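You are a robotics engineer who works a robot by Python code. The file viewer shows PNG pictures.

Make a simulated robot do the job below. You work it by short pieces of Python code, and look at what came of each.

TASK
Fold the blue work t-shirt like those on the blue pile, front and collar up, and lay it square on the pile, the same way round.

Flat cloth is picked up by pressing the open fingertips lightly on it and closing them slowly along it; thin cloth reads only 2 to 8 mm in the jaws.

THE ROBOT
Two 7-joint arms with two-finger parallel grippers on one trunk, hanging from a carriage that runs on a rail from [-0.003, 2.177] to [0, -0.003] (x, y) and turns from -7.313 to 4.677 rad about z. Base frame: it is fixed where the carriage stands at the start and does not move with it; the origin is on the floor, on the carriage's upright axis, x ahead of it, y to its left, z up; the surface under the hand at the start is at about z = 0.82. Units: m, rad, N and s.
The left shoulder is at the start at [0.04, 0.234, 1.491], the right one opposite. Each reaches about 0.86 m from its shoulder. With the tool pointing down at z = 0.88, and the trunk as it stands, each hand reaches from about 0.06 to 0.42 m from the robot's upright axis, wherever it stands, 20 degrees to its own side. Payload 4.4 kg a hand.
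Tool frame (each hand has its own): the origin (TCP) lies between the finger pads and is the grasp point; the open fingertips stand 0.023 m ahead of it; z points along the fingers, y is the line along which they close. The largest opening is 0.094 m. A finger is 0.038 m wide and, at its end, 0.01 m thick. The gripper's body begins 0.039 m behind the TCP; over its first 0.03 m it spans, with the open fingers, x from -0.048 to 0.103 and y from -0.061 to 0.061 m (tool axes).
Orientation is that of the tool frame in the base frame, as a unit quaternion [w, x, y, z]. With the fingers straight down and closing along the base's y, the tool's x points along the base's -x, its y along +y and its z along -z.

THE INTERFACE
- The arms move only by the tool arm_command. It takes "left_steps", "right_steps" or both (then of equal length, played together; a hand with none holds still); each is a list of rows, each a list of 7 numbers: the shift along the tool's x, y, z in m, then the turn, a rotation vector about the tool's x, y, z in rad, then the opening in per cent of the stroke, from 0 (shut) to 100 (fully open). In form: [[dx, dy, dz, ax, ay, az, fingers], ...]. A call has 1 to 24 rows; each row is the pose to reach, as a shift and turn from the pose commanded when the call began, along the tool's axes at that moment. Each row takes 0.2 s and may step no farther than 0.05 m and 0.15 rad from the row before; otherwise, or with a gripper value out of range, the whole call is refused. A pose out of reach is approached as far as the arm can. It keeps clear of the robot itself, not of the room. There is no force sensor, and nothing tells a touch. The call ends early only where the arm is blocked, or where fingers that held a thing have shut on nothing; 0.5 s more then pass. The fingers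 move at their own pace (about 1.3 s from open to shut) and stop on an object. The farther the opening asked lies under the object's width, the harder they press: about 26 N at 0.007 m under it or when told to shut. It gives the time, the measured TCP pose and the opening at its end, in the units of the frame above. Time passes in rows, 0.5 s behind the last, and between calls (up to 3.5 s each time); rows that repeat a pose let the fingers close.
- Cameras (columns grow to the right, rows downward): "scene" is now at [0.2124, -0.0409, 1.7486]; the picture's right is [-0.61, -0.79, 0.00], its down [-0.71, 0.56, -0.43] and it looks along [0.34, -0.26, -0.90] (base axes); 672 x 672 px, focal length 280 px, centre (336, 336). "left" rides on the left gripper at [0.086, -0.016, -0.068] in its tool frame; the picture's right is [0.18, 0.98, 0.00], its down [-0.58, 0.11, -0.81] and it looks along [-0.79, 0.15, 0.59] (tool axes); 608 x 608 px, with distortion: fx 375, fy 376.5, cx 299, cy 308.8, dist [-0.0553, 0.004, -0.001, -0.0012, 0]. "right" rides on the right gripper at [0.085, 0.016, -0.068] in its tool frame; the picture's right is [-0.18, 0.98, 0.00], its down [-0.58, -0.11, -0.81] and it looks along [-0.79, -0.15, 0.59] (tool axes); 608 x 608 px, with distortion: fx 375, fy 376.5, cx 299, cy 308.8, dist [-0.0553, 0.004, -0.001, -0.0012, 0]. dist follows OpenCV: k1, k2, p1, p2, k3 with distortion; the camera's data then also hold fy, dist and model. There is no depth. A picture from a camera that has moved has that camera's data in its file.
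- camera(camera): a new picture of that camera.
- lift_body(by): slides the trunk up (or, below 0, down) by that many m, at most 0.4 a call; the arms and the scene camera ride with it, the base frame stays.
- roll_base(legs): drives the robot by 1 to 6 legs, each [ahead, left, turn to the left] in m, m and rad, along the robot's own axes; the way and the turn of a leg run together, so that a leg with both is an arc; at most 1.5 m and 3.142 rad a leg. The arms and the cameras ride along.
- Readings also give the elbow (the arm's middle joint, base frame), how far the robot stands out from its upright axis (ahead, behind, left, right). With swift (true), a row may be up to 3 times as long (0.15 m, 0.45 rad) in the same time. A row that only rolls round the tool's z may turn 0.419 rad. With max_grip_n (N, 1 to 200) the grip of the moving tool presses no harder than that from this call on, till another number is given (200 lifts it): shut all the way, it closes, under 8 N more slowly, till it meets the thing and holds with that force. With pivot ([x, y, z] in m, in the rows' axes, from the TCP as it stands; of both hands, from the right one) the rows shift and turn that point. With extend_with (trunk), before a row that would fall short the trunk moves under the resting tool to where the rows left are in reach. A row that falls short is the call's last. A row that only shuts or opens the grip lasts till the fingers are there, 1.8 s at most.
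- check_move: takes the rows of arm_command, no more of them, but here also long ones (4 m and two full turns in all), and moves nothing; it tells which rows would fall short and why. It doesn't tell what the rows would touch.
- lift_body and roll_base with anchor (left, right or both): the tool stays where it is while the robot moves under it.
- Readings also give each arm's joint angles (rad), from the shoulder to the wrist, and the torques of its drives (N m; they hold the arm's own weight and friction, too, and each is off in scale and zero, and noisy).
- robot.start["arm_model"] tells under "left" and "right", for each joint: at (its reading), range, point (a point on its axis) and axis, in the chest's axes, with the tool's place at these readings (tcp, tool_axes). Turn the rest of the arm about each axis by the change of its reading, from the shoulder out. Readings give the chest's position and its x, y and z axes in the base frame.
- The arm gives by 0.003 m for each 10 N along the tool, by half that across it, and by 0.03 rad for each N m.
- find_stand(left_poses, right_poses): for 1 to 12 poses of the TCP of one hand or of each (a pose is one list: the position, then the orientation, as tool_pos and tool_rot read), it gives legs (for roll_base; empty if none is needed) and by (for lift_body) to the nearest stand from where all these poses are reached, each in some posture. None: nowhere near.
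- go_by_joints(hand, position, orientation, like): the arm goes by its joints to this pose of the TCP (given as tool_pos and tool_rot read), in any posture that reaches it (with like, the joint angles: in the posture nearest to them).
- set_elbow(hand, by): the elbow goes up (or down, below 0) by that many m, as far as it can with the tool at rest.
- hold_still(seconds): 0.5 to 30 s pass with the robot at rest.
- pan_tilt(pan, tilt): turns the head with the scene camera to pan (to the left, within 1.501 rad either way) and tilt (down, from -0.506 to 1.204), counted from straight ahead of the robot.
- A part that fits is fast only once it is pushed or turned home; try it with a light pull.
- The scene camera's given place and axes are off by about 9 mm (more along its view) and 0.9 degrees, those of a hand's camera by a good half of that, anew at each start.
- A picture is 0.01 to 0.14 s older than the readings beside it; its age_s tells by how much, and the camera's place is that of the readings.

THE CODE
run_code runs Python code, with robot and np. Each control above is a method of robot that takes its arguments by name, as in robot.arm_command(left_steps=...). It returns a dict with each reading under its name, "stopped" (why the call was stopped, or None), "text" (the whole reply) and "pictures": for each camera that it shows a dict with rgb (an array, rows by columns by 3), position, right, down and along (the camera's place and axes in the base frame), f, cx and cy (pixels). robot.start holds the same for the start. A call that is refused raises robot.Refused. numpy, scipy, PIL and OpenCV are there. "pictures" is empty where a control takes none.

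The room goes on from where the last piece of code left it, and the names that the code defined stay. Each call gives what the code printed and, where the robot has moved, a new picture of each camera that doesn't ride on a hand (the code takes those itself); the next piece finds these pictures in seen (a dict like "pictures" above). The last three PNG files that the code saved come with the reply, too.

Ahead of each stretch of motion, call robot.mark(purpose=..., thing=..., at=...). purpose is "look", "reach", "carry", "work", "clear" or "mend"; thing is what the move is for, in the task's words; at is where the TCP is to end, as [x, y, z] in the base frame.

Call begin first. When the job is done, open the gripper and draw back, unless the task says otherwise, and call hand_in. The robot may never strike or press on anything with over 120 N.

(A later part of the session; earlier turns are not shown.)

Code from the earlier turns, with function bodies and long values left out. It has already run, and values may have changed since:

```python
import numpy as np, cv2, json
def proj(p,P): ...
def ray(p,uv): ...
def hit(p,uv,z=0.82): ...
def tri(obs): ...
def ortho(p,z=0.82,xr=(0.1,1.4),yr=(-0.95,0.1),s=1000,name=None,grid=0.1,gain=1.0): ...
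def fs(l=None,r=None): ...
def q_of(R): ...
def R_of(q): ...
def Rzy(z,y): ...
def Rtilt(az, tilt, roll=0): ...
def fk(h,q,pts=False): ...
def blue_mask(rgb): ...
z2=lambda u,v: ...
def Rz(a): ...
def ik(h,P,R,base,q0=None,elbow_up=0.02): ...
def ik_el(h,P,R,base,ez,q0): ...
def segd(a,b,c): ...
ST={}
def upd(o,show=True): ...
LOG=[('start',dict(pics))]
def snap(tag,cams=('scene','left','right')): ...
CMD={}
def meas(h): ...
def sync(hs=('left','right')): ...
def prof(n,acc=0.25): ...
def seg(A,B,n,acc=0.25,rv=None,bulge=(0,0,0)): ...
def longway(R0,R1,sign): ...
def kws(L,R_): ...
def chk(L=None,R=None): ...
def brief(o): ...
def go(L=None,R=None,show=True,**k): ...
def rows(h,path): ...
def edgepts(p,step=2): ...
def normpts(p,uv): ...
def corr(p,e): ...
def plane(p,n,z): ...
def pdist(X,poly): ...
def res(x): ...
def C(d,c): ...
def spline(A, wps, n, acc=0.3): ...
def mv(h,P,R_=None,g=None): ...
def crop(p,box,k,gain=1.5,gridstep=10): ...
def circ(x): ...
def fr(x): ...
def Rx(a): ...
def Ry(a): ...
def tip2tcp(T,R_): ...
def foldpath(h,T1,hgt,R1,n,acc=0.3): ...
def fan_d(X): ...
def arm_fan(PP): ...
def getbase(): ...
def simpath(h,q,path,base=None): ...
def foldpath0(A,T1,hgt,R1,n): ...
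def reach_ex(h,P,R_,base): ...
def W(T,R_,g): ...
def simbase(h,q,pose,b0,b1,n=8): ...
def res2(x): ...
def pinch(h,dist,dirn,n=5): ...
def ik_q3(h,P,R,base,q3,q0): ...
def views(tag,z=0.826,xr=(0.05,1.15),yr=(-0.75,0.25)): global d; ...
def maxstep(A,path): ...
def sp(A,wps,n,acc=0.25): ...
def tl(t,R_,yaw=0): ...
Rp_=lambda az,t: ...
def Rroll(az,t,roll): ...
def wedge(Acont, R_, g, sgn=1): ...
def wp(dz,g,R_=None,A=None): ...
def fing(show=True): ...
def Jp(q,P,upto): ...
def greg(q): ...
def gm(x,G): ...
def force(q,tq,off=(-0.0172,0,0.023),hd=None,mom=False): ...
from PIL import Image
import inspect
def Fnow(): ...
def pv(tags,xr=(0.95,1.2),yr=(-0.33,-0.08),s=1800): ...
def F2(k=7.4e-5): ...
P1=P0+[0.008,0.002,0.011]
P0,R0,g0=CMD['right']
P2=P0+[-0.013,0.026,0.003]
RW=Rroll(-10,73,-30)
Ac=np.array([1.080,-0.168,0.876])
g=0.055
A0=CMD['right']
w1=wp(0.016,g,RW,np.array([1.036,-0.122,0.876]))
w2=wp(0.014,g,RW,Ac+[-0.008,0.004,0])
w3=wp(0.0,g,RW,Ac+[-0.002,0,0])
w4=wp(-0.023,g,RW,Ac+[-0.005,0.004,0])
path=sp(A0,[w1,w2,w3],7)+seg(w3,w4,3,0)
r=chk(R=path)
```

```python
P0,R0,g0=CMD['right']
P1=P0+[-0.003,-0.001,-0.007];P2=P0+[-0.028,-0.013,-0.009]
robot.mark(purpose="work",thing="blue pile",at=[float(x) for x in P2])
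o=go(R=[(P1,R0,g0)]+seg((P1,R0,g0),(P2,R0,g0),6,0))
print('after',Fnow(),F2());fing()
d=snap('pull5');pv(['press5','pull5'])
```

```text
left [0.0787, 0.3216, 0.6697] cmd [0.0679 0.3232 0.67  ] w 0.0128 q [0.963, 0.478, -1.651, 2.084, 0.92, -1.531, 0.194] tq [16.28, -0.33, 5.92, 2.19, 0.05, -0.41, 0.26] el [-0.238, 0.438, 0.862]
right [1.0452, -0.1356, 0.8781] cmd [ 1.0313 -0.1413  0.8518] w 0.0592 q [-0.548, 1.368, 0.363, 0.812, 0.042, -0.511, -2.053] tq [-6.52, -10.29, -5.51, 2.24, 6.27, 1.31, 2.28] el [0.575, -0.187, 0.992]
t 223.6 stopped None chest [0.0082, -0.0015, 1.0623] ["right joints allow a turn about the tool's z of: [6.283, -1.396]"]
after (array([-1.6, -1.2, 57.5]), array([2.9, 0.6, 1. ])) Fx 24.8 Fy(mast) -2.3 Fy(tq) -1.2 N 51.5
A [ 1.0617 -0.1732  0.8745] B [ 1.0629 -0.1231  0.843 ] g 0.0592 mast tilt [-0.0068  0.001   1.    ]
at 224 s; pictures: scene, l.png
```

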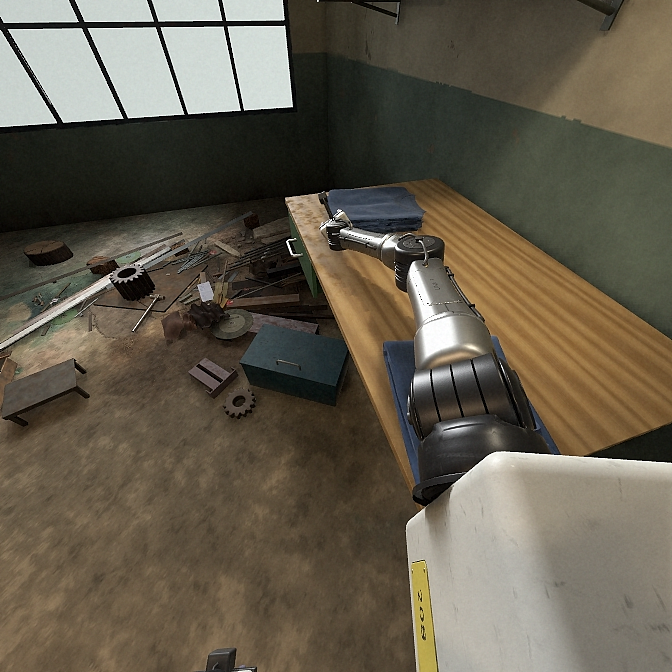

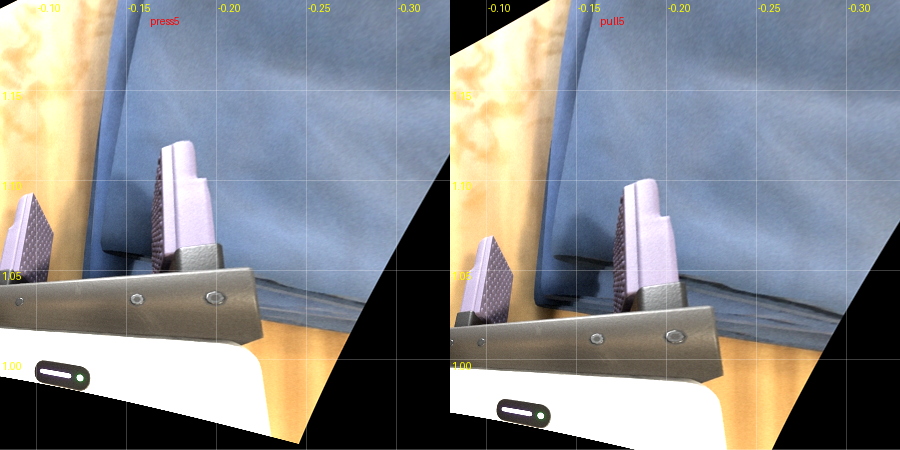

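```python
P0,R0,g0=CMD['right']
P1=P0+[0.008,0.008,0.010];P2=P1+[0.003,0.040,0.001]
robot.mark(purpose="work",thing="blue pile",at=[float(x) for x in P2])
o=go(R=[(P1,R0,g0)]+seg((P1,R0,g0),(P2,R0,g0),5,0))
print('after',Fnow(),F2());fing()
d=snap('lat4');pv(['pull5','lat4'],yr=(-0.3,-0.05))
```

```text
left [0.0739, 0.319, 0.6694] cmd [0.0679 0.3232 0.67  ] w 0.0128 q [0.965, 0.478, -1.651, 2.084, 0.92, -1.531, 0.195] tq [15.27, -0.97, 5.59, 2.08, 0.04, -0.17, 0.25] el [-0.237, 0.438, 0.863]
right [1.0492, -0.101, 0.8792] cmd [ 1.0423 -0.0933  0.8628] w 0.0595 q [-0.119, 1.381, 0.003, 0.759, 0.098, -0.564, -2.14] tq [1.74, 1.94, 0.57, 10.77, 3.88, 3.67, 1.49] el [0.585, -0.158, 0.988]
t 225.1 stopped None chest [0.0044, -0.0034, 1.0622] ["right joints allow a turn about the tool's z of: [6.283, -1.047]"]
after (array([ -2.6, -18.9,  35.4]), array([2.6, 0.6, 0.9])) Fx 7.8 Fy(mast) -21.1 Fy(tq) -18.9 N 33.0
A [ 1.0648 -0.1391  0.8748] B [ 1.0665 -0.0883  0.8439] g 0.0595 mast tilt [-0.0036  0.0026  1.    ]
at 225 s; pictures: scene, l.png
```

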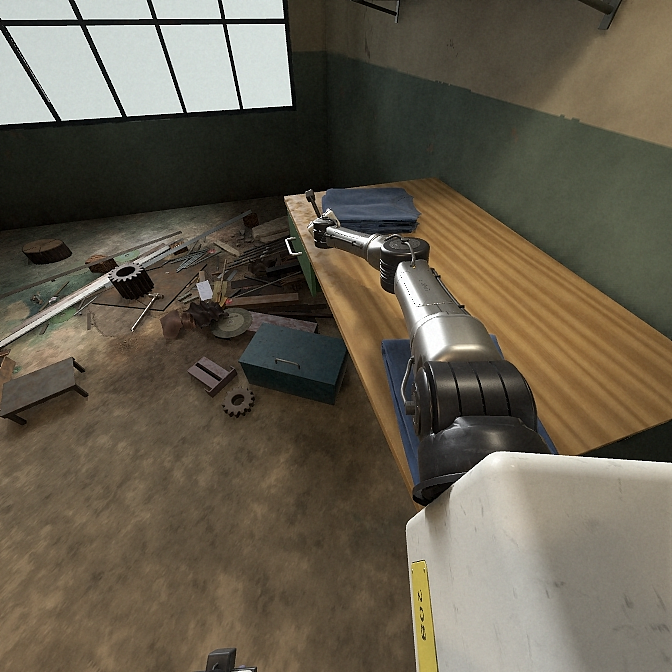

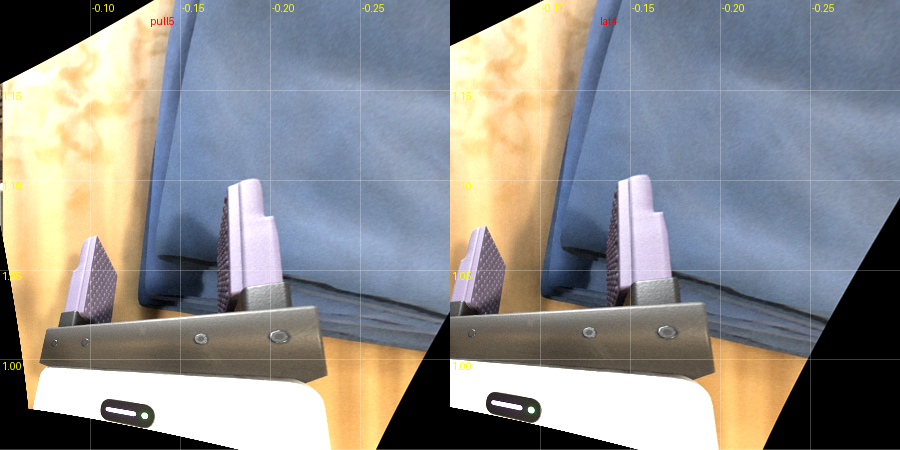

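```python
P0,R0,g0=CMD['right']
P2=P0+[0.010,0.048,0.0005]
robot.mark(purpose="work",thing="blue pile",at=[float(x) for x in P2])
o=go(R=seg((P0,R0,g0),(P2,R0,g0),5,0))
print('after',Fnow(),F2());fing()
d=snap('lat5');pv(['lat4','lat5'],yr=(-0.27,-0.02))
```

```text
left [0.0677, 0.323, 0.6702] cmd [0.0679 0.3232 0.67  ] w 0.0128 q [0.965, 0.478, -1.651, 2.086, 0.922, -1.532, 0.195] tq [15.63, -0.29, 6.57, 2.6, 0.03, -0.22, 0.29] el [-0.237, 0.438, 0.863]
right [1.0506, -0.0443, 0.861] cmd [ 1.0523 -0.0453  0.8633] w 0.0544 q [0.328, 1.262, -0.168, 0.654, 0.038, -0.565, -2.327] tq [10.24, 19.73, 5.78, 4.09, -0.75, 0.49, 0.03] el [0.589, -0.111, 0.959]
t 226.7 stopped None chest [-0.0002, -0.0004, 1.0622] ["right joints allow a turn about the tool's z of: [6.283, -0.873]"]
after (array([ 0.4, -1. ,  0.6]), array([2.5, 0.5, 1. ])) Fx -5.6 Fy(mast) 0.1 Fy(tq) -1.0 N 2.1
A [ 1.0665 -0.0796  0.853 ] B [ 1.0666 -0.0318  0.8271] g 0.0544 mast tilt [2.e-04 1.e-04 1.e+00]
at 227 s; pictures: scene, l.png
```

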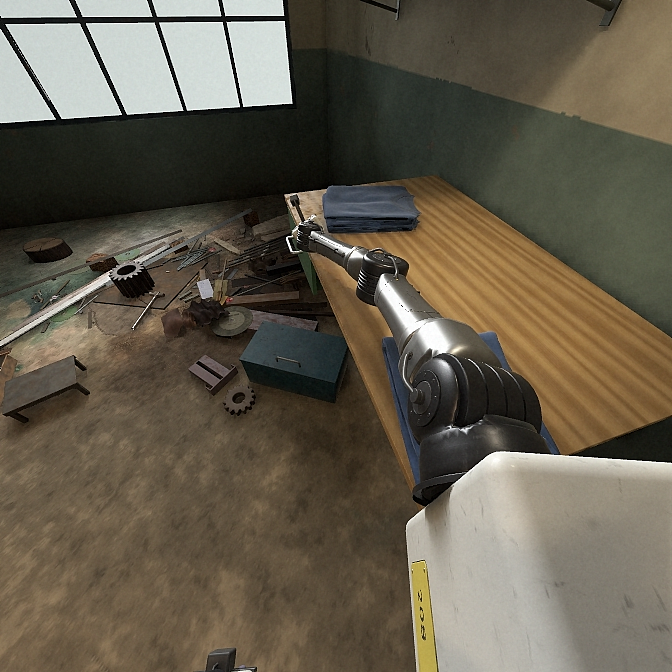

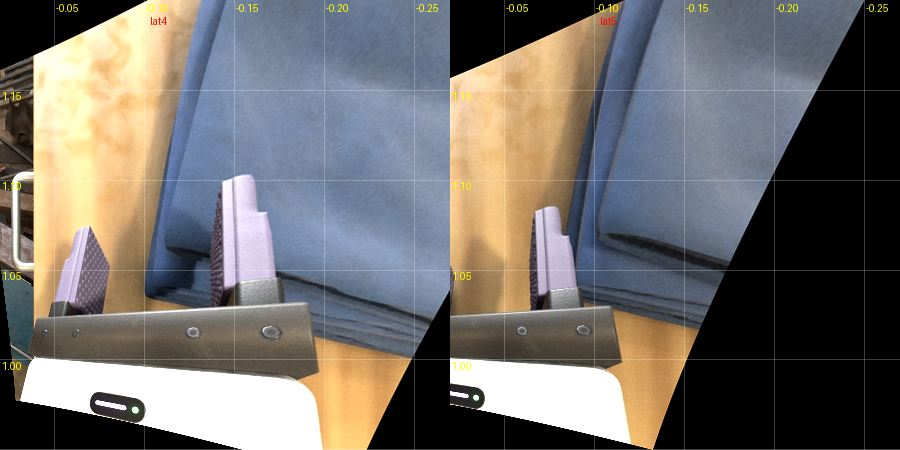

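```python
RW=Rroll(-20,75,-30);g=0.055
def wB(Bc,R_,g,dz=0):
    # lower finger's pad corner at xy Bc, upper finger's corner at z=0.876+dz
    off=R_@np.array([0,g,0]);A=np.array([Bc[0]+off[0],Bc[1]+off[1],0.876+dz])
    return (wedge(A,R_,g),R_,g/0.094*100)
print(np.round(RW,3))
Bc=np.array([1.089,-0.099])
A0=CMD['right']
w1=(A0[0]+[-0.004,0.002,0.036],A0[1],A0[2]);w2=wB(Bc+[-0.004,0.012],RW,g,0.013);w3=wB(Bc+[-0.001,0.002],RW,g,0.0);w4=wB(Bc+[-0.003,0.0],RW,g,-0.011)
path=sp(A0,[w1,w2,w3],7)+seg(w3,w4,2,0)
print([round(reach_ex('right',p[0],p[1],getbase()),3) for p in path])
for P_,R_,g_ in path:
    gg=g_/100*0.094;print(np.round(P_+R_@[-0.0172,gg/2,0.023],4),np.round(P_+R_@[-0.0172,-gg/2,0.023],4))
r=chk(R=path)
d=LOG[-1][1]
ortho(C(d,'scene'),z=0.876,xr=(0.9,1.45),yr=(-0.6,0.0),s=1200,name='s.png',gain=1.5,grid=0.05)
```

```text
[[ 0.382 -0.175  0.908]
 [ 0.393 -0.858 -0.33 ]
 [ 0.837  0.483 -0.259]]
[np.float64(0.681), np.float64(0.675), np.float64(0.675), np.float64(0.684), np.float64(0.695), np.float64(0.7), np.float64(0.703), np.float64(0.703), np.float64(0.703)]
[ 1.0666 -0.0802  0.8641] [ 1.0669 -0.0318  0.8378]
[ 1.0643 -0.0791  0.8858] [ 1.0647 -0.0308  0.8595]
[ 1.0645 -0.0818  0.8915] [ 1.0654 -0.0335  0.8652]
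[ 1.0684 -0.1027  0.8912] [ 1.0736 -0.0548  0.8647]
[ 1.0737 -0.128   0.8898] [ 1.0829 -0.0807  0.8632]
[ 1.0774 -0.1408  0.8821] [ 1.087  -0.0936  0.8555]
[ 1.0784 -0.1442  0.876 ] [ 1.088  -0.097   0.8494]
[ 1.0774 -0.1452  0.8705] [ 1.087  -0.098   0.8439]
[ 1.0764 -0.1462  0.865 ] [ 1.086  -0.099   0.8384]
CHECK every row is in reach
at 227 s; pictures: scene, s.png
```

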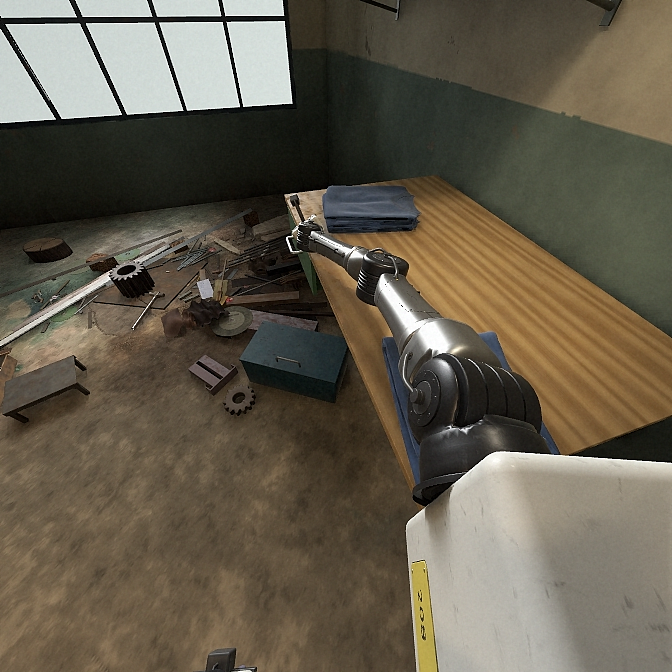

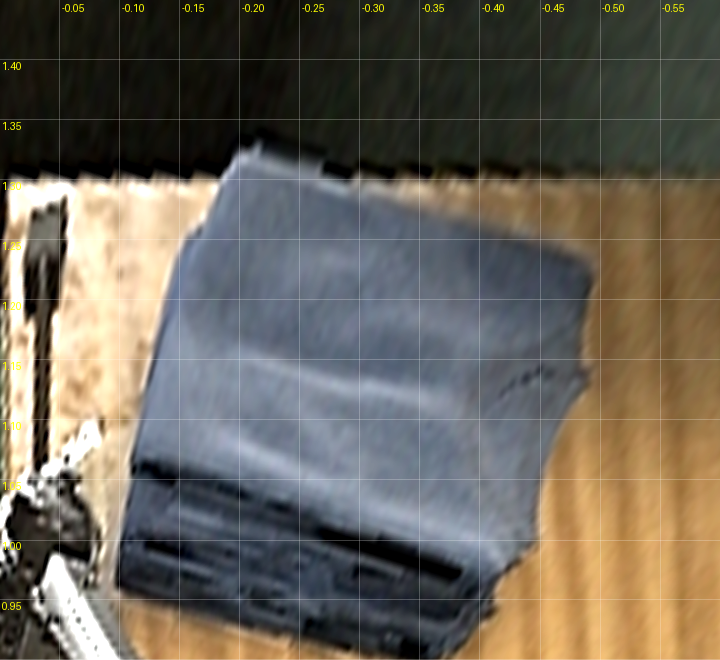

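```python
RW=Rroll(-16,75,-30);g=0.055;Bc=np.array([1.086,-0.100])
w2=wB(Bc+[-0.004,0.012],RW,g,0.013);w3=wB(Bc+[0,0.002],RW,g,0.0);w4=wB(Bc+[-0.002,-0.001],RW,g,-0.011)
path=sp(A0,[w1,w2,w3],7)+seg(w3,w4,2,0)
print([round(reach_ex('right',p[0],p[1],getbase()),3) for p in path])
robot.mark(purpose="reach",thing="blue pile",at=[float(x) for x in w4[0]])
o=go(R=path);print(Fnow(),F2());fing()
d=snap('press6')
def stroke(A,L,dir0,rate,n,g=None,dz=0):
    # the lower finger's corner runs along an arc, the tool yaws with the pile
    P,R_,g_=A;gg=g_/100*0.094;off=R_@[-0.0172,-gg/2,0.023];B=P+off;out=[];th=0
    for i in range(n):
        ds=L/n;a=np.radians(dir0)+th+rate*ds/2;B=B+[ds*np.cos(a),ds*np.sin(a),dz/n];th+=rate*ds
        out.append((B-Rz(th)@off,Rz(th)@R_,g_))
    return out
path=stroke(CMD['right'],0.05,197,2.6,6)
robot.mark(purpose="work",thing="blue pile",at=[float(x) for x in path[-1][0]])
o=go(R=path);print(Fnow(),F2());fing()
d=snap('pull6');pv(['press6','pull6'],yr=(-0.27,-0.02))
```

```text
[np.float64(0.681), np.float64(0.675), np.float64(0.674), np.float64(0.681), np.float64(0.689), np.float64(0.696), np.float64(0.698), np.float64(0.698), np.float64(0.699)]
left [0.0721, 0.3229, 0.6696] cmd [0.0679 0.3232 0.67  ] w 0.0128 q [0.963, 0.478, -1.653, 2.084, 0.92, -1.531, 0.194] tq [14.73, 0.16, 6.22, 2.31, 0.28, -0.3, 0.24] el [-0.237, 0.438, 0.863]
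right [1.0698, -0.1119, 0.8811] cmd [ 1.0656 -0.1115  0.8721] w 0.0563 q [0.471, 1.269, -0.215, 0.426, -0.087, -0.469, -2.299] tq [4.2, 6.63, 1.84, -0.28, 1.99, -0.61, 0.98] el [0.594, -0.099, 0.971]
t 229.0 stopped None chest [0.0031, -0.0005, 1.0624] ["right joints allow a turn about the tool's z of: [6.283, -0.873]"]
(array([ 3. , -0.3, 24.2]), array([2.9, 0.8, 1.1])) Fx 4.4 Fy(mast) 1.6 Fy(tq) -0.3 N 23.9
A [ 1.0822 -0.1498  0.8755] B [ 1.0888 -0.1016  0.8472] g 0.0563 mast tilt [-2.6e-03  2.0e-04  1.0e+00]
left [0.0726, 0.3236, 0.6699] cmd [0.0679 0.3232 0.67  ] w 0.0128 q [0.963, 0.478, -1.653, 2.082, 0.918, -1.529, 0.194] tq [15.74, -0.53, 6.04, 2.43, 0.07, -0.34, 0.28] el [-0.238, 0.437, 0.863]
right [1.0269, -0.1253, 0.8813] cmd [ 1.0204 -0.1315  0.8721] w 0.0554 q [-0.752, 1.33, 0.606, 0.939, 0.019, -0.545, -2.046] tq [-1.4, 3.12, 1.7, -1.67, 2.33, -1.36, 0.9] el [0.566, -0.2069, 0.993]
t 230.5 stopped None chest [0.0037, -0.0, 1.0631] ["right joints allow a turn about the tool's z of: [6.283, -1.222]"]
(array([15. ,  6. , 18.5]), array([2.7, 0.5, 1. ])) Fx 13.2 Fy(mast) 5.1 Fy(tq) 6.0 N 18.9
A [ 1.0446 -0.1606  0.8755] B [ 1.0445 -0.1126  0.8478] g 0.0554 mast tilt [-3.e-03 -2.e-04  1.e+00]
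at 231 s; pictures: scene, l.png
```

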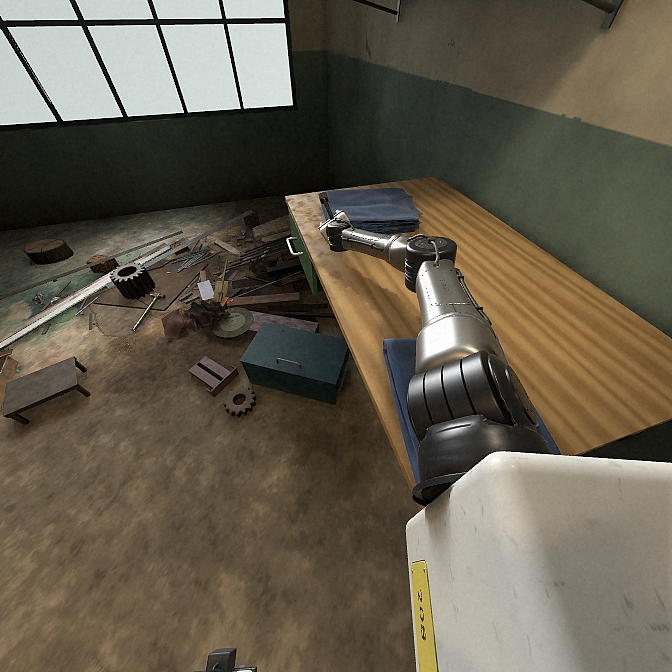

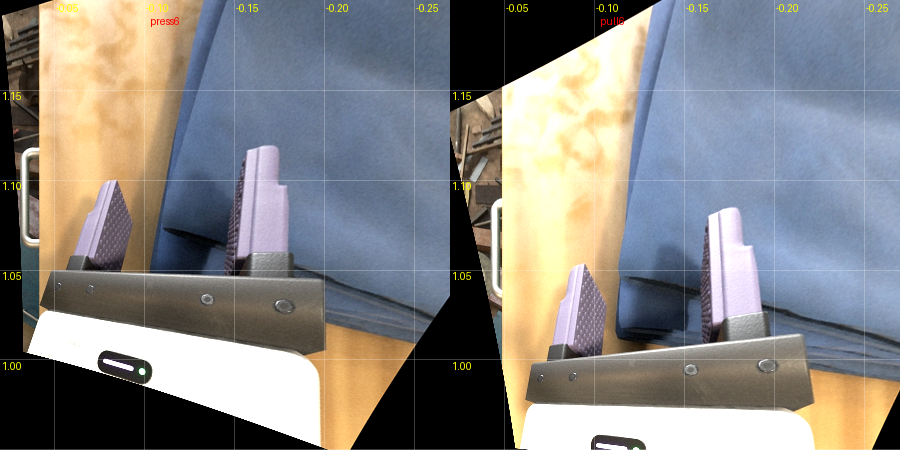

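```python
A0=CMD['right']
RW=Rroll(-13,75,-30);g=0.064;Bc=np.array([1.085,-0.115])
w1=(A0[0]+[0.006,0.008,0.020],A0[1],62.);w2=wB(Bc+[-0.004,0.005],RW,g,0.010);w3=wB(Bc+[0,0.0],RW,g,0.0);w4=wB(Bc+[-0.002,-0.001],RW,g,-0.014)
path=sp(A0,[w1,w2,w3],6)+seg(w3,w4,2,0)
print([round(reach_ex('right',p[0],p[1],getbase()),3) for p in path])
for P_,R_,g_ in path:
    gg=g_/100*0.094;print(np.round(P_+R_@[-0.0172,gg/2,0.023],4),np.round(P_+R_@[-0.0172,-gg/2,0.023],4))
robot.mark(purpose="reach",thing="blue pile",at=[float(x) for x in w4[0]])
o=go(R=path);print(Fnow(),F2());fing()
o=go(R=[(w4[0]+[0,-0.002,0.001],RW,0.)]*3,max_grip_n=15);print(Fnow(),F2());fing()
d=snap('press7');pv(['pull6','press7'],yr=(-0.27,-0.02))
```

```text
[np.float64(0.652), np.float64(0.653), np.float64(0.665), np.float64(0.685), np.float64(0.695), np.float64(0.698), np.float64(0.698), np.float64(0.699)]
[ 1.0377 -0.1645  0.8718] [ 1.0377 -0.1157  0.8449]
[ 1.0421 -0.1603  0.8852] [ 1.0422 -0.1096  0.8573]
[ 1.0538 -0.162   0.8863] [ 1.055  -0.1088  0.8569]
[ 1.0711 -0.1648  0.8864] [ 1.0749 -0.1093  0.8557]
[ 1.0793 -0.1681  0.8817] [ 1.0837 -0.1122  0.8508]
[ 1.0806 -0.1709  0.876 ] [ 1.085  -0.115   0.8451]
[ 1.0796 -0.1714  0.869 ] [ 1.084  -0.1155  0.8381]
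[ 1.0786 -0.1719  0.862 ] [ 1.083  -0.116   0.8311]
left [0.0681, 0.3231, 0.6699] cmd [0.0679 0.3232 0.67  ] w 0.0128 q [0.963, 0.478, -1.653, 2.084, 0.92, -1.531, 0.194] tq [15.71, -0.41, 6.46, 2.63, 0.16, -0.18, 0.35] el [-0.237, 0.438, 0.863]
right [1.056, -0.124, 0.8897] cmd [ 1.0648 -0.1314  0.8669] w 0.064 q [-1.154, 1.808, -0.126, 0.646, 0.463, -0.353, -1.213] tq [9.8, 7.95, 1.81, -10.92, -0.48, -1.12, -0.08] el [0.606, -0.094, 1.069]
t 232.9 stopped None chest [0.0002, -0.0003, 1.0628] ['right hand out of reach, approached as far as the arm can: row 5 (row 5: joint 1 at its end (1 is at the shoulder); short by 0.01 m and 0.0 rad)', "right joints allow a turn about the tool's z of: [4.538, -1.745]"]
(array([-3.7,  1.1,  2. ]), array([4.8, 0.8, 1.5])) Fx -2.2 Fy(mast) 1.2 Fy(tq) 1.1 N 1.7
A [ 1.0703 -0.1642  0.8848] B [ 1.0739 -0.1083  0.8539] g 0.064 mast tilt [-1.e-04  0.e+00  1.e+00]
left [0.0679, 0.3234, 0.6698] cmd [0.0679 0.3232 0.67  ] w 0.0128 q [0.963, 0.478, -1.653, 2.082, 0.92, -1.529, 0.194] tq [15.7, -0.41, 6.43, 1.84, 0.22, -0.33, 0.26] el [-0.238, 0.438, 0.863]
right [1.0561, -0.1261, 0.8909] cmd [ 1.0648 -0.1334  0.8679] w 0.0384 q [-1.147, 1.805, -0.131, 0.642, 0.459, -0.351, -1.215] tq [9.14, 7.76, 1.89, -11.67, -0.19, -1.08, 0.29] el [0.606, -0.096, 1.069]
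t 235.4 stopped None chest [-0.0, -0.0001, 1.0628] ["right joints allow a turn about the tool's z of: [4.538, -1.92]"]
(array([-12.1,   2.5,   4.5]), array([4.9, 0.8, 1.5])) Fx -4.4 Fy(mast) 2.3 Fy(tq) 2.5 N 2.8
A [ 1.0712 -0.1552  0.8799] B [ 1.0734 -0.1217  0.8613] g 0.0384 mast tilt [ 0.e+00 -1.e-04  1.e+00]
at 236 s; pictures: scene, l.png
```

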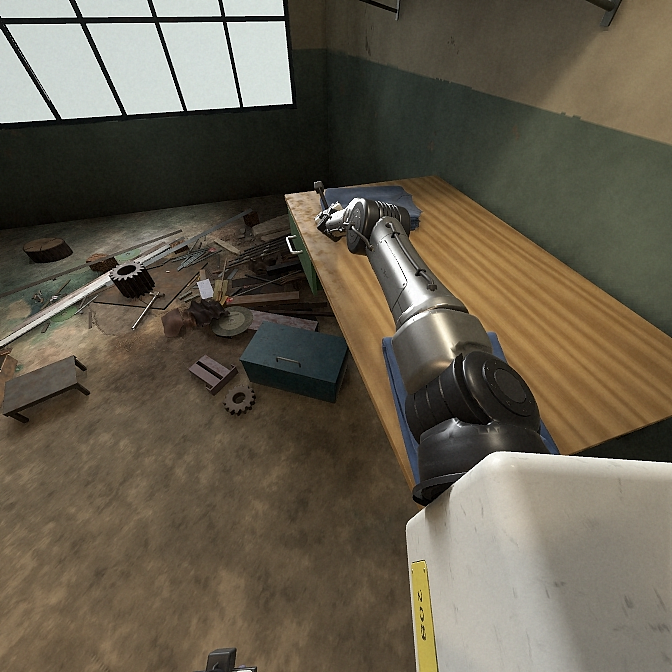

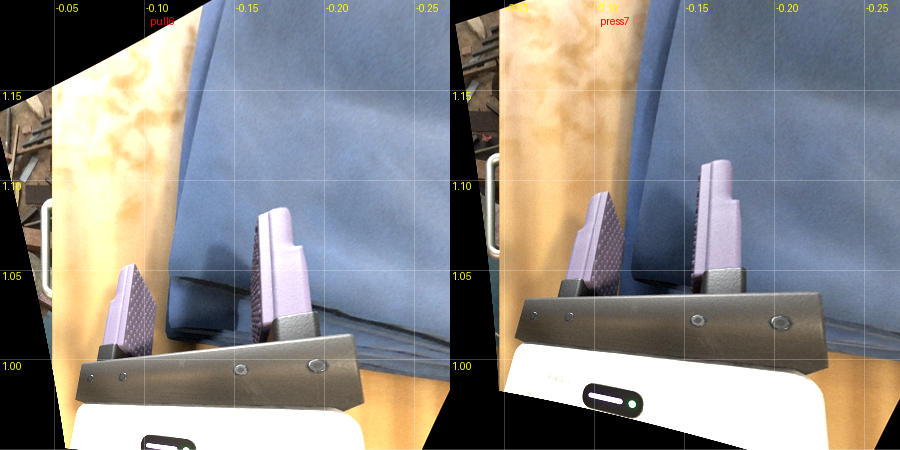

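```python
def go(L=None,R=None,show=True,**k):
    o=robot.arm_command(**kws(L,R),**k); upd(o,False)
    if L is not None: CMD['left']=(np.array(L[-1][0],float),L[-1][1],L[-1][2])
    if R is not None: CMD['right']=(np.array(R[-1][0],float),R[-1][1],R[-1][2])
    o['bad']=bool(o['stopped']) or 'out of reach' in o['text'] or 'short by' in o['text']
    if o['bad']: sync([h for h,p_ in (('left',L),('right',R)) if p_ is not None]); print('!!! short or stopped; CMD synced')
    if show: brief(o)
    return o
sync(['right']);CMD['right']=(CMD['right'][0],CMD['right'][1],41.)
d=snap('press7b')
Image.fromarray(np.hstack([LOG[-2][1]['right']['rgb'],d['right']['rgb']])).save('l.png')
P0,R0,g0=CMD['right']
w4=(P0+[-0.002,0.001,-0.019],R0,41.)
path=seg(CMD['right'],w4,3,0)
p2=stroke(w4,0.06,182,3.0,7)
r=chk(R=path+p2)
print(np.round(R0,3))
```

```text
CHECK right hand would fall short: row 2, 3 (row 2: joint 1 at its end (1 is at the shoulder); short by 0.006 m and 0.0 rad; another posture of the arm reaches the last pose; with extend_with the robot looks for a place from which the rows are in reach)
[[ 0.322 -0.056  0.945]
 [ 0.444 -0.873 -0.203]
 [ 0.836  0.485 -0.256]]
at 238 s; pictures: scene, l.png
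```

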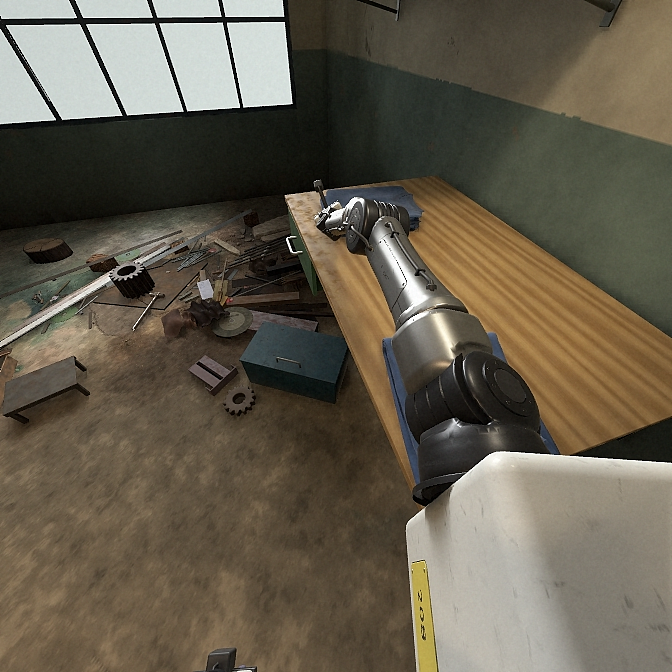

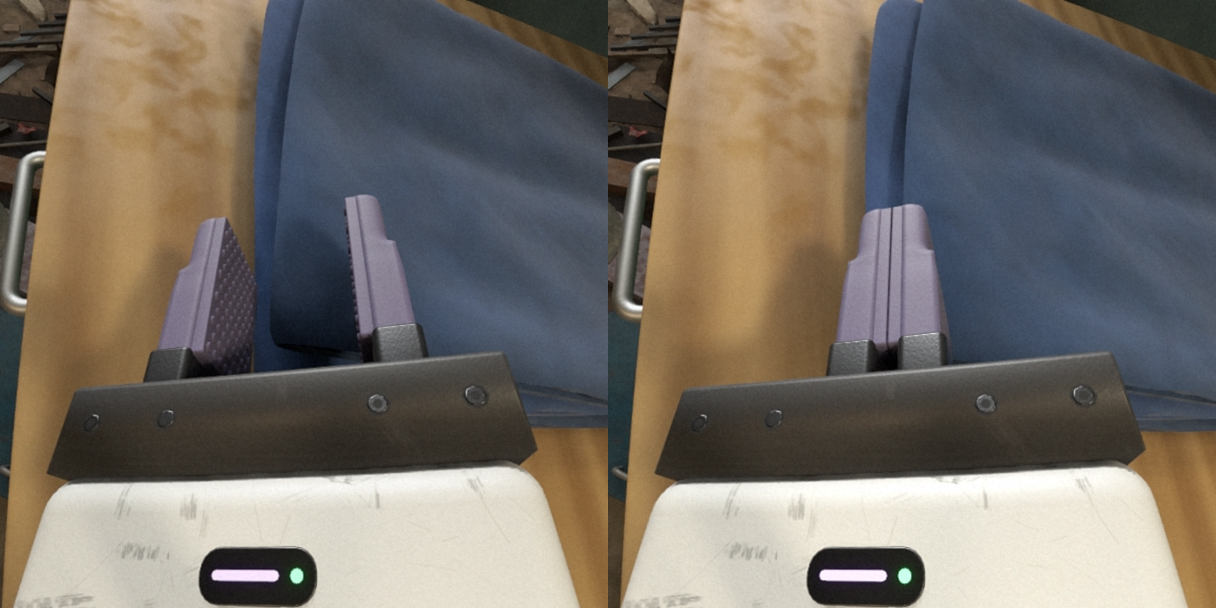

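```python
pv(['press7','press7b'],yr=(-0.29,-0.04),xr=(0.98,1.25))
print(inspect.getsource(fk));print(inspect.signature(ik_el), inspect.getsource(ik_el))
```

```text
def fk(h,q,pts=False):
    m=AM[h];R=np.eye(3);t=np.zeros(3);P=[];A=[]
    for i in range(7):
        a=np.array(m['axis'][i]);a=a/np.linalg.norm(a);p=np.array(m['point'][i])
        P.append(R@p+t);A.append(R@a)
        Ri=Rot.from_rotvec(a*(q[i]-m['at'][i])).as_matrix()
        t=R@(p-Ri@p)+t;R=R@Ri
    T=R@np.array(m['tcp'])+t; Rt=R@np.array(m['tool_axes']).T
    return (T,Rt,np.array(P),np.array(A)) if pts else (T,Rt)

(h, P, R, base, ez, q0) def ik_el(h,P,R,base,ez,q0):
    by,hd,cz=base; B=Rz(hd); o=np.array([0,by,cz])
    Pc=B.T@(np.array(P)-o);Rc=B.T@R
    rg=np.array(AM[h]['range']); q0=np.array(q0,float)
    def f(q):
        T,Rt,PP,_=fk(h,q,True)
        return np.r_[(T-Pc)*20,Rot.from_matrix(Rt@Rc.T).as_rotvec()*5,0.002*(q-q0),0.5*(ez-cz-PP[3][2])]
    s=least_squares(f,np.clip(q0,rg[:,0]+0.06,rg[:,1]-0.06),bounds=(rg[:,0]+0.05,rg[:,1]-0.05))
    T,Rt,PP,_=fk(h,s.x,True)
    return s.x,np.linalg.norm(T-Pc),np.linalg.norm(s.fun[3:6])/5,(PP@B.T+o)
at 238 s; pictures: l.png
```

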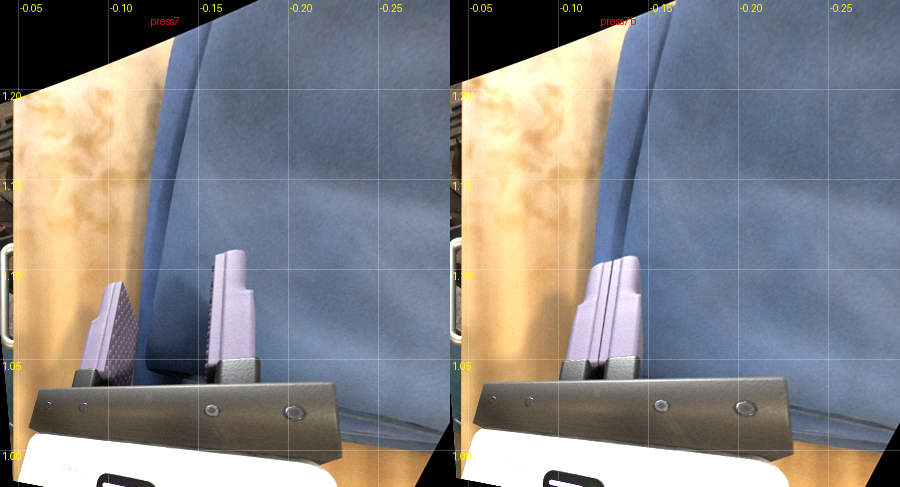

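```python
CMD['right']=(CMD['right'][0],CMD['right'][1],0.)
A0=CMD['right']
RW=Rroll(-12,75,-30);g=0.064;Bc=np.array([1.071,-0.116])
w1=(A0[0]+[-0.002,0.0,0.012],A0[1],30.);w2=wB(Bc,RW,g,0.010)
path=[w1]+seg(w1,w2,3,0)
print([round(reach_ex('right',p[0],p[1],getbase()),3) for p in path])
r=chk(R=path)
robot.mark(purpose="mend",thing="blue pile",at=[float(x) for x in w2[0]])
o=go(R=path,max_grip_n=200);print(F2());fing()
d=snap('hover8');pv(['press7','hover8'],yr=(-0.29,-0.04),xr=(0.98,1.25))
```

```text
[np.float64(0.68), np.float64(0.681), np.float64(0.681), np.float64(0.682)]
CHECK every row is in reach
left [0.0683, 0.3233, 0.6699] cmd [0.0679 0.3232 0.67  ] w 0.0128 q [0.963, 0.478, -1.653, 2.084, 0.92, -1.531, 0.194] tq [15.43, -0.32, 5.95, 2.14, 0.14, -0.23, 0.4] el [-0.237, 0.438, 0.863]
right [1.0533, -0.1322, 0.8912] cmd [ 1.0531 -0.1317  0.8909] w 0.064 q [-1.054, 1.785, -0.18, 0.674, 0.438, -0.36, -1.237] tq [9.59, 10.76, 1.9, -10.37, -0.34, -1.03, -0.09] el [0.605, -0.104, 1.073]
t 238.9 stopped None chest [0.0003, -0.0002, 1.0628] ["right joints allow a turn about the tool's z of: [4.538, -2.094]"]
Fx -0.7 Fy(mast) 2.1 Fy(tq) -0.2 N 0.9
A [ 1.0676 -0.1724  0.8863] B [ 1.071  -0.1166  0.8553] g 0.064 mast tilt [-2.e-04 -1.e-04  1.e+00]
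at 239 s; pictures: scene, l.png
```

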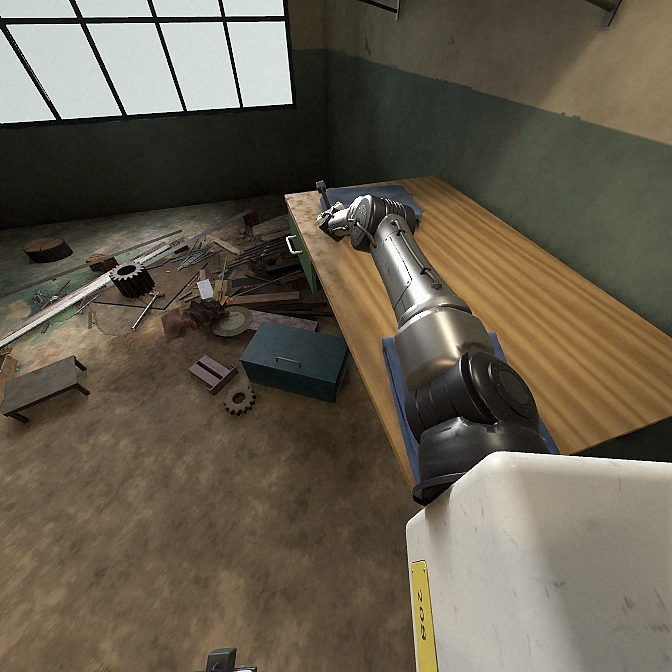

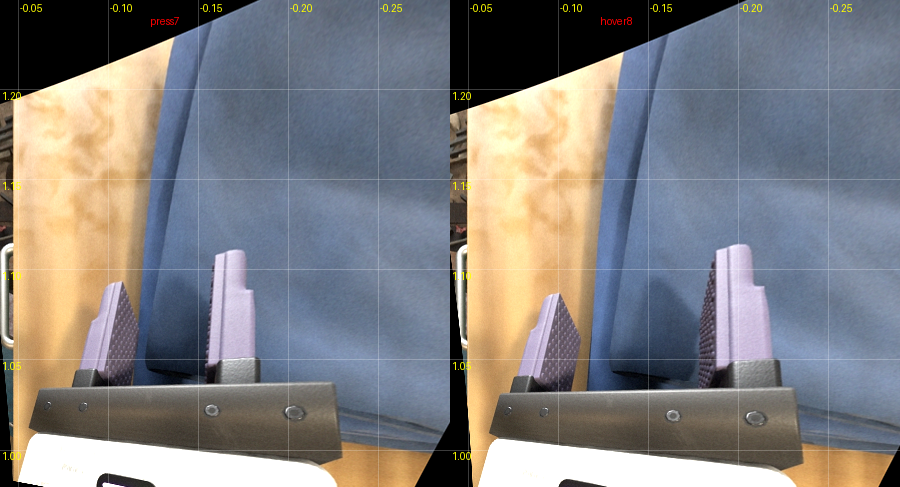

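```python
A0=CMD['right'];g=0.064
Bc=np.array([1.073,-0.123])
w3=wB(Bc,RW,g,0.0);w4=wB(Bc+[-0.003,0.0],RW,g,-0.014)
g2=0.056
off=RW@np.array([0,(g-g2)/2,0]);w5=(w4[0]+off,RW,g2/0.094*100)
path=seg(A0,w3,2,0)+seg(w3,w4,2,0)+[w5,w5]
p2=stroke(w5,0.06,181,3.0,7)
r=chk(R=path+p2)
if 'every row' in r['text']:
    robot.mark(purpose="reach",thing="blue pile",at=[float(x) for x in w5[0]])
    o=go(R=path);print(F2());fing()
    d=snap('press8');pv(['hover8','press8'],yr=(-0.29,-0.04),xr=(0.98,1.25))
```

```text
CHECK right hand would fall short: row 3, 4, 5, 6 (row 3: joint 1 at its end (1 is at the shoulder); short by 0.007 m and 0.0 rad; another posture of the arm reaches the last pose; with extend_with the robot looks for a place from which the rows are in reach)
at 239 s; pictures: scene
```

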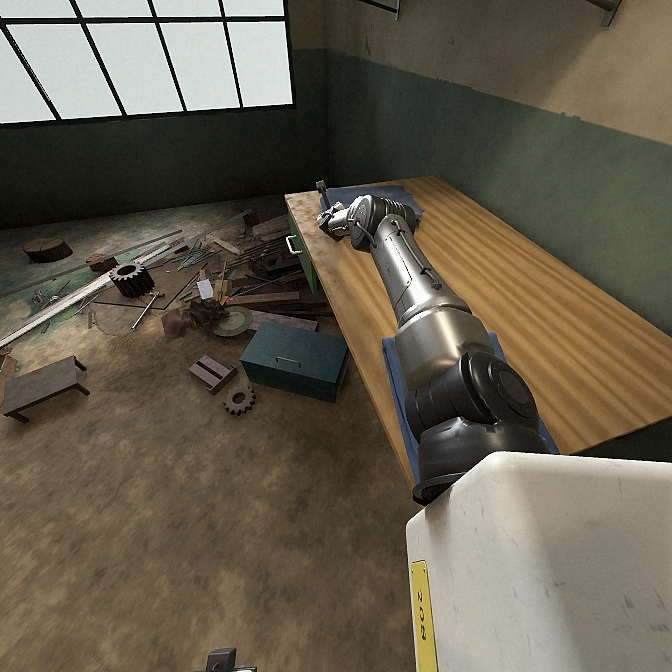

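```python
robot.mark(purpose="reach",thing="blue pile",at=[float(x) for x in w5[0]])
o=robot.lift_body(by=-0.035,anchor='right');upd(o,False);sync();brief(o)
A0=CMD['right']
path=seg(A0,w3,2,0)+seg(w3,w4,2,0)+[w5,w5]
r=chk(R=path+p2)
if 'every row' in r['text']:
    o=go(R=path);print(F2());fing()
    d=snap('press8');pv(['hover8','press8'],yr=(-0.29,-0.04),xr=(0.98,1.25))
```

```text
left [0.068, 0.3233, 0.6351] cmd [0.068  0.3233 0.6351] w 0.0128 q [0.965, 0.478, -1.651, 2.086, 0.92, -1.531, 0.195] tq [15.37, 0.3, 6.09, 1.63, -0.04, -0.21, 0.22] el [-0.238, 0.438, 0.828]
right [1.0533, -0.1309, 0.8916] cmd [ 1.0533 -0.1309  0.8916] w 0.064 q [-0.744, 1.822, -0.456, 0.738, 0.504, -0.358, -1.321] tq [8.33, 15.11, 3.02, -11.12, -0.51, -1.15, 0.03] el [0.602, -0.108, 1.067]
t 240.2 stopped None chest [0.0001, -0.0002, 1.0271] []
CHECK every row is in reach
left [0.071, 0.3244, 0.6349] cmd [0.068  0.3233 0.6351] w 0.0128 q [0.963, 0.478, -1.651, 2.084, 0.92, -1.531, 0.194] tq [15.54, -0.69, 6.07, 2.51, 0.1, -0.24, 0.25] el [-0.238, 0.438, 0.827]
right [1.0571, -0.1374, 0.8785] cmd [ 1.0519 -0.1422  0.8688] w 0.0621 q [-0.846, 1.77, -0.305, 0.702, 0.377, -0.387, -1.297] tq [4.41, 2.7, 0.6, -1.39, 2.1, 1.58, 1.63] el [0.602, -0.115, 1.048]
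t 242.4 stopped None chest [0.0025, 0.0006, 1.0271] ["right joints allow a turn about the tool's z of: [4.712, -2.443]"]
Fx -1.5 Fy(mast) 11.0 Fy(tq) 5.7 N 24.9
A [ 1.0719 -0.1769  0.8751] B [ 1.0757 -0.1238  0.843 ] g 0.0621 mast tilt [-2.e-03 -7.e-04  1.e+00]
at 242 s; pictures: scene, l.png
```

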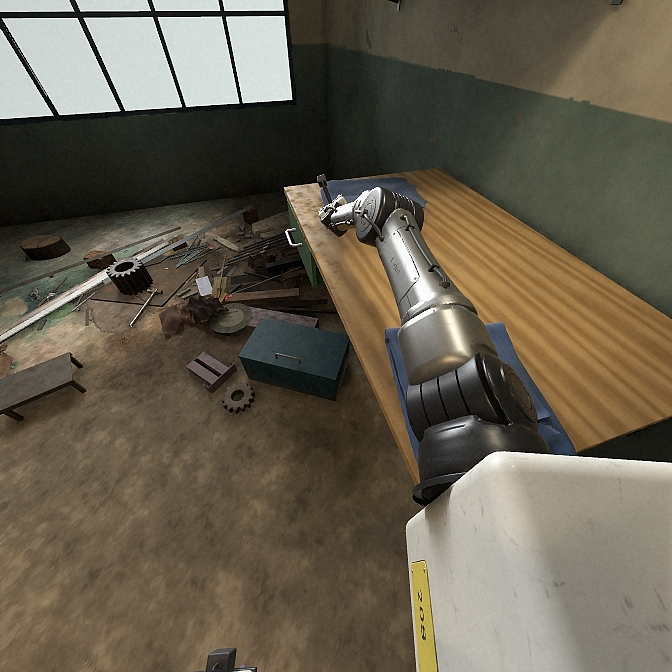

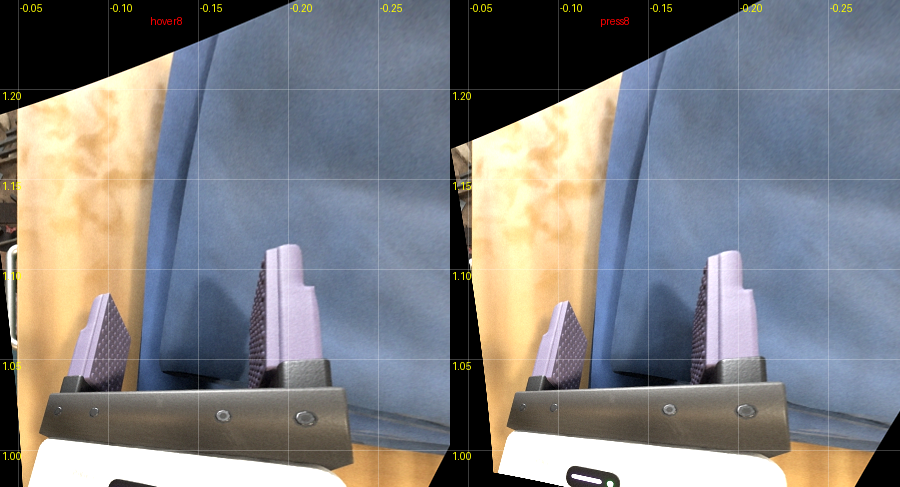

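```python
A0=CMD['right'];A1=(A0[0]+[-0.003,0,-0.004],A0[1],A0[2])
path=[A1]+stroke(A1,0.06,181,3.0,7)
robot.mark(purpose="work",thing="blue pile",at=[float(x) for x in path[-1][0]])
o=go(R=path);print(F2());fing()
d=snap('pull8');pv(['press8','pull8'],yr=(-0.29,-0.04),xr=(0.95,1.2))
```

```text
left [0.0737, 0.3233, 0.6349] cmd [0.068  0.3233 0.6351] w 0.0128 q [0.965, 0.478, -1.651, 2.084, 0.92, -1.531, 0.194] tq [15.56, -0.44, 6.71, 1.99, 0.12, -0.41, 0.26] el [-0.238, 0.438, 0.827]
right [1.0019, -0.1508, 0.8796] cmd [ 0.9918 -0.1516  0.8648] w 0.0589 q [-0.176, 1.894, -1.1, 1.134, -0.229, -0.55, -0.658] tq [1.13, 6.5, -1.31, 5.42, 1.23, 4.68, 1.07] el [0.584, -0.149, 1.116]
t 244.3 stopped None chest [0.0045, -0.0002, 1.0271] ["right joints allow a turn about the tool's z of: [6.283, -3.316]"]
Fx 12.2 Fy(mast) 5.8 Fy(tq) -0.5 N 29.0
A [ 1.0236 -0.1855  0.8752] B [ 1.0184 -0.135   0.8454] g 0.0589 mast tilt [-3.6e-03 -1.0e-04  1.0e+00]
at 244 s; pictures: scene, l.png
```

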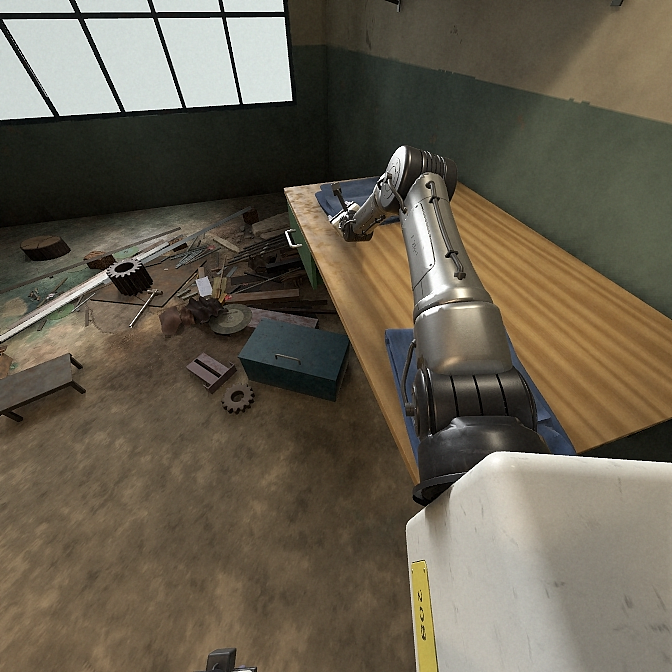

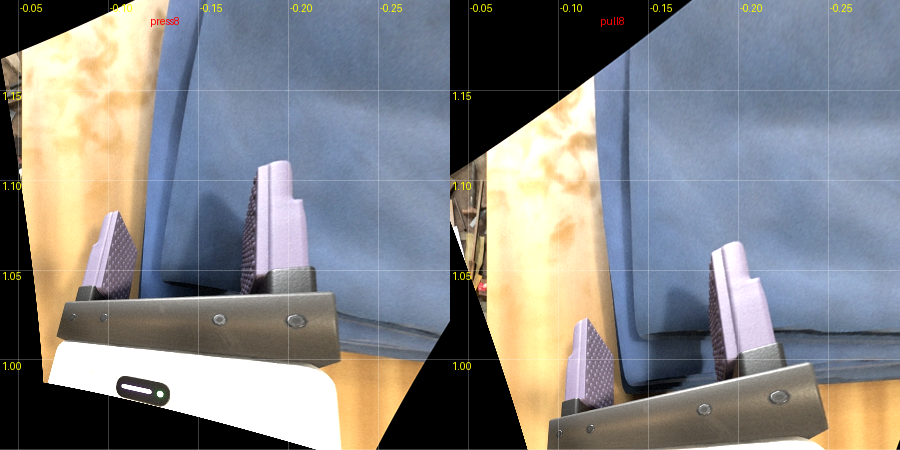

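```python
A0=CMD['right']
RW=Rroll(-4,72,-30);g=0.04;Bc=np.array([1.064,-0.133])
w1=(A0[0]+[0.012,0.008,0.024],A0[1],55.);w2=wB(Bc+[-0.006,0.005],RW,g,0.009);w3=wB(Bc,RW,g,0.0);w4=wB(Bc+[-0.003,-0.004],RW,g,-0.012)
path=sp(A0,[w1,w2,w3],6)+seg(w3,w4,2,0)
for P_,R_,g_ in path:
    gg=g_/100*0.094;print(np.round(P_+R_@[-0.0172,gg/2,0.023],4),np.round(P_+R_@[-0.0172,-gg/2,0.023],4))
p2=stroke(w4,0.11,211,3.0,12)
r=chk(R=path+p2)
if 'every row' in r['text']:
    robot.mark(purpose="reach",thing="blue pile",at=[float(x) for x in w4[0]])
    o=go(R=path);print(F2());fing();d=snap('press9')
    if not o['bad']:
        robot.mark(purpose="work",thing="blue pile",at=[float(x) for x in p2[-1][0]])
        o=go(R=p2);print(F2());fing()
        d=snap('pull9');pv(['press9','pull9'],yr=(-0.35,-0.05),xr=(0.88,1.2),s=1500)
```

```text
[ 1.0144 -0.1829  0.8645] [ 1.0086 -0.1348  0.8378]
[ 1.0216 -0.1771  0.8786] [ 1.0161 -0.1312  0.8531]
[ 1.0346 -0.1706  0.8835] [ 1.0297 -0.1289  0.8605]
[ 1.0532 -0.1644  0.8849] [ 1.0492 -0.1281  0.8651]
[ 1.0651 -0.1647  0.882 ] [ 1.0613 -0.1297  0.8629]
[ 1.0677 -0.168   0.876 ] [ 1.064 -0.133  0.857]
[ 1.0662 -0.17    0.87  ] [ 1.0625 -0.135   0.851 ]
[ 1.0647 -0.172   0.864 ] [ 1.061 -0.137  0.845]
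CHECK every row is in reach
left [0.0711, 0.3235, 0.6346] cmd [0.068  0.3233 0.6351] w 0.0128 q [0.963, 0.478, -1.651, 2.084, 0.92, -1.531, 0.194] tq [15.8, -0.07, 6.66, 2.14, 0.15, -0.28, 0.31] el [-0.238, 0.438, 0.827]
right [1.0509, -0.1423, 0.8868] cmd [ 1.0462 -0.1447  0.8758] w 0.0406 q [-0.527, 1.794, -0.672, 0.77, 0.002, -0.251, -0.901] tq [2.7, 7.87, -0.25, 0.07, 0.6, 2.27, 0.26] el [0.597, -0.13, 1.07]
t 246.5 stopped None chest [0.0025, 0.0, 1.0272] ["right joints allow a turn about the tool's z of: [4.887, -3.316]"]
Fx 0.5 Fy(mast) 5.7 Fy(tq) 1.1 N 22.3
A [ 1.0697 -0.1699  0.8758] B [ 1.0663 -0.1346  0.8561] g 0.0406 mast tilt [-2.e-03 -2.e-04  1.e+00]
left [0.0724, 0.3237, 0.635] cmd [0.068  0.3233 0.6351] w 0.0128 q [0.965, 0.478, -1.651, 2.086, 0.922, -1.531, 0.195] tq [15.74, -0.62, 6.14, 2.13, 0.02, -0.36, 0.29] el [-0.238, 0.438, 0.827]
right [0.9735, -0.2189, 0.8868] cmd [ 0.9662 -0.2201  0.8758] w 0.0406 q [0.361, 1.923, -1.651, 1.087, -1.197, -0.552, 0.091] tq [-4.0, 10.08, -2.9, 1.0, -0.35, 4.31, 0.21] el [0.558, -0.212, 1.119]
t 249.3 stopped None chest [0.0035, 0.0001, 1.0268] ["right joints allow a turn about the tool's z of: [3.142, -3.316]"]
Fx 6.3 Fy(mast) 8.5 Fy(tq) 10.0 N 26.8
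A [ 1.0005 -0.2386  0.8758] B [ 0.9857 -0.2062  0.8564] g 0.0406 mast tilt [-2.8e-03 -3.0e-04  1.0e+00]
at 249 s; pictures: scene, l.png
```

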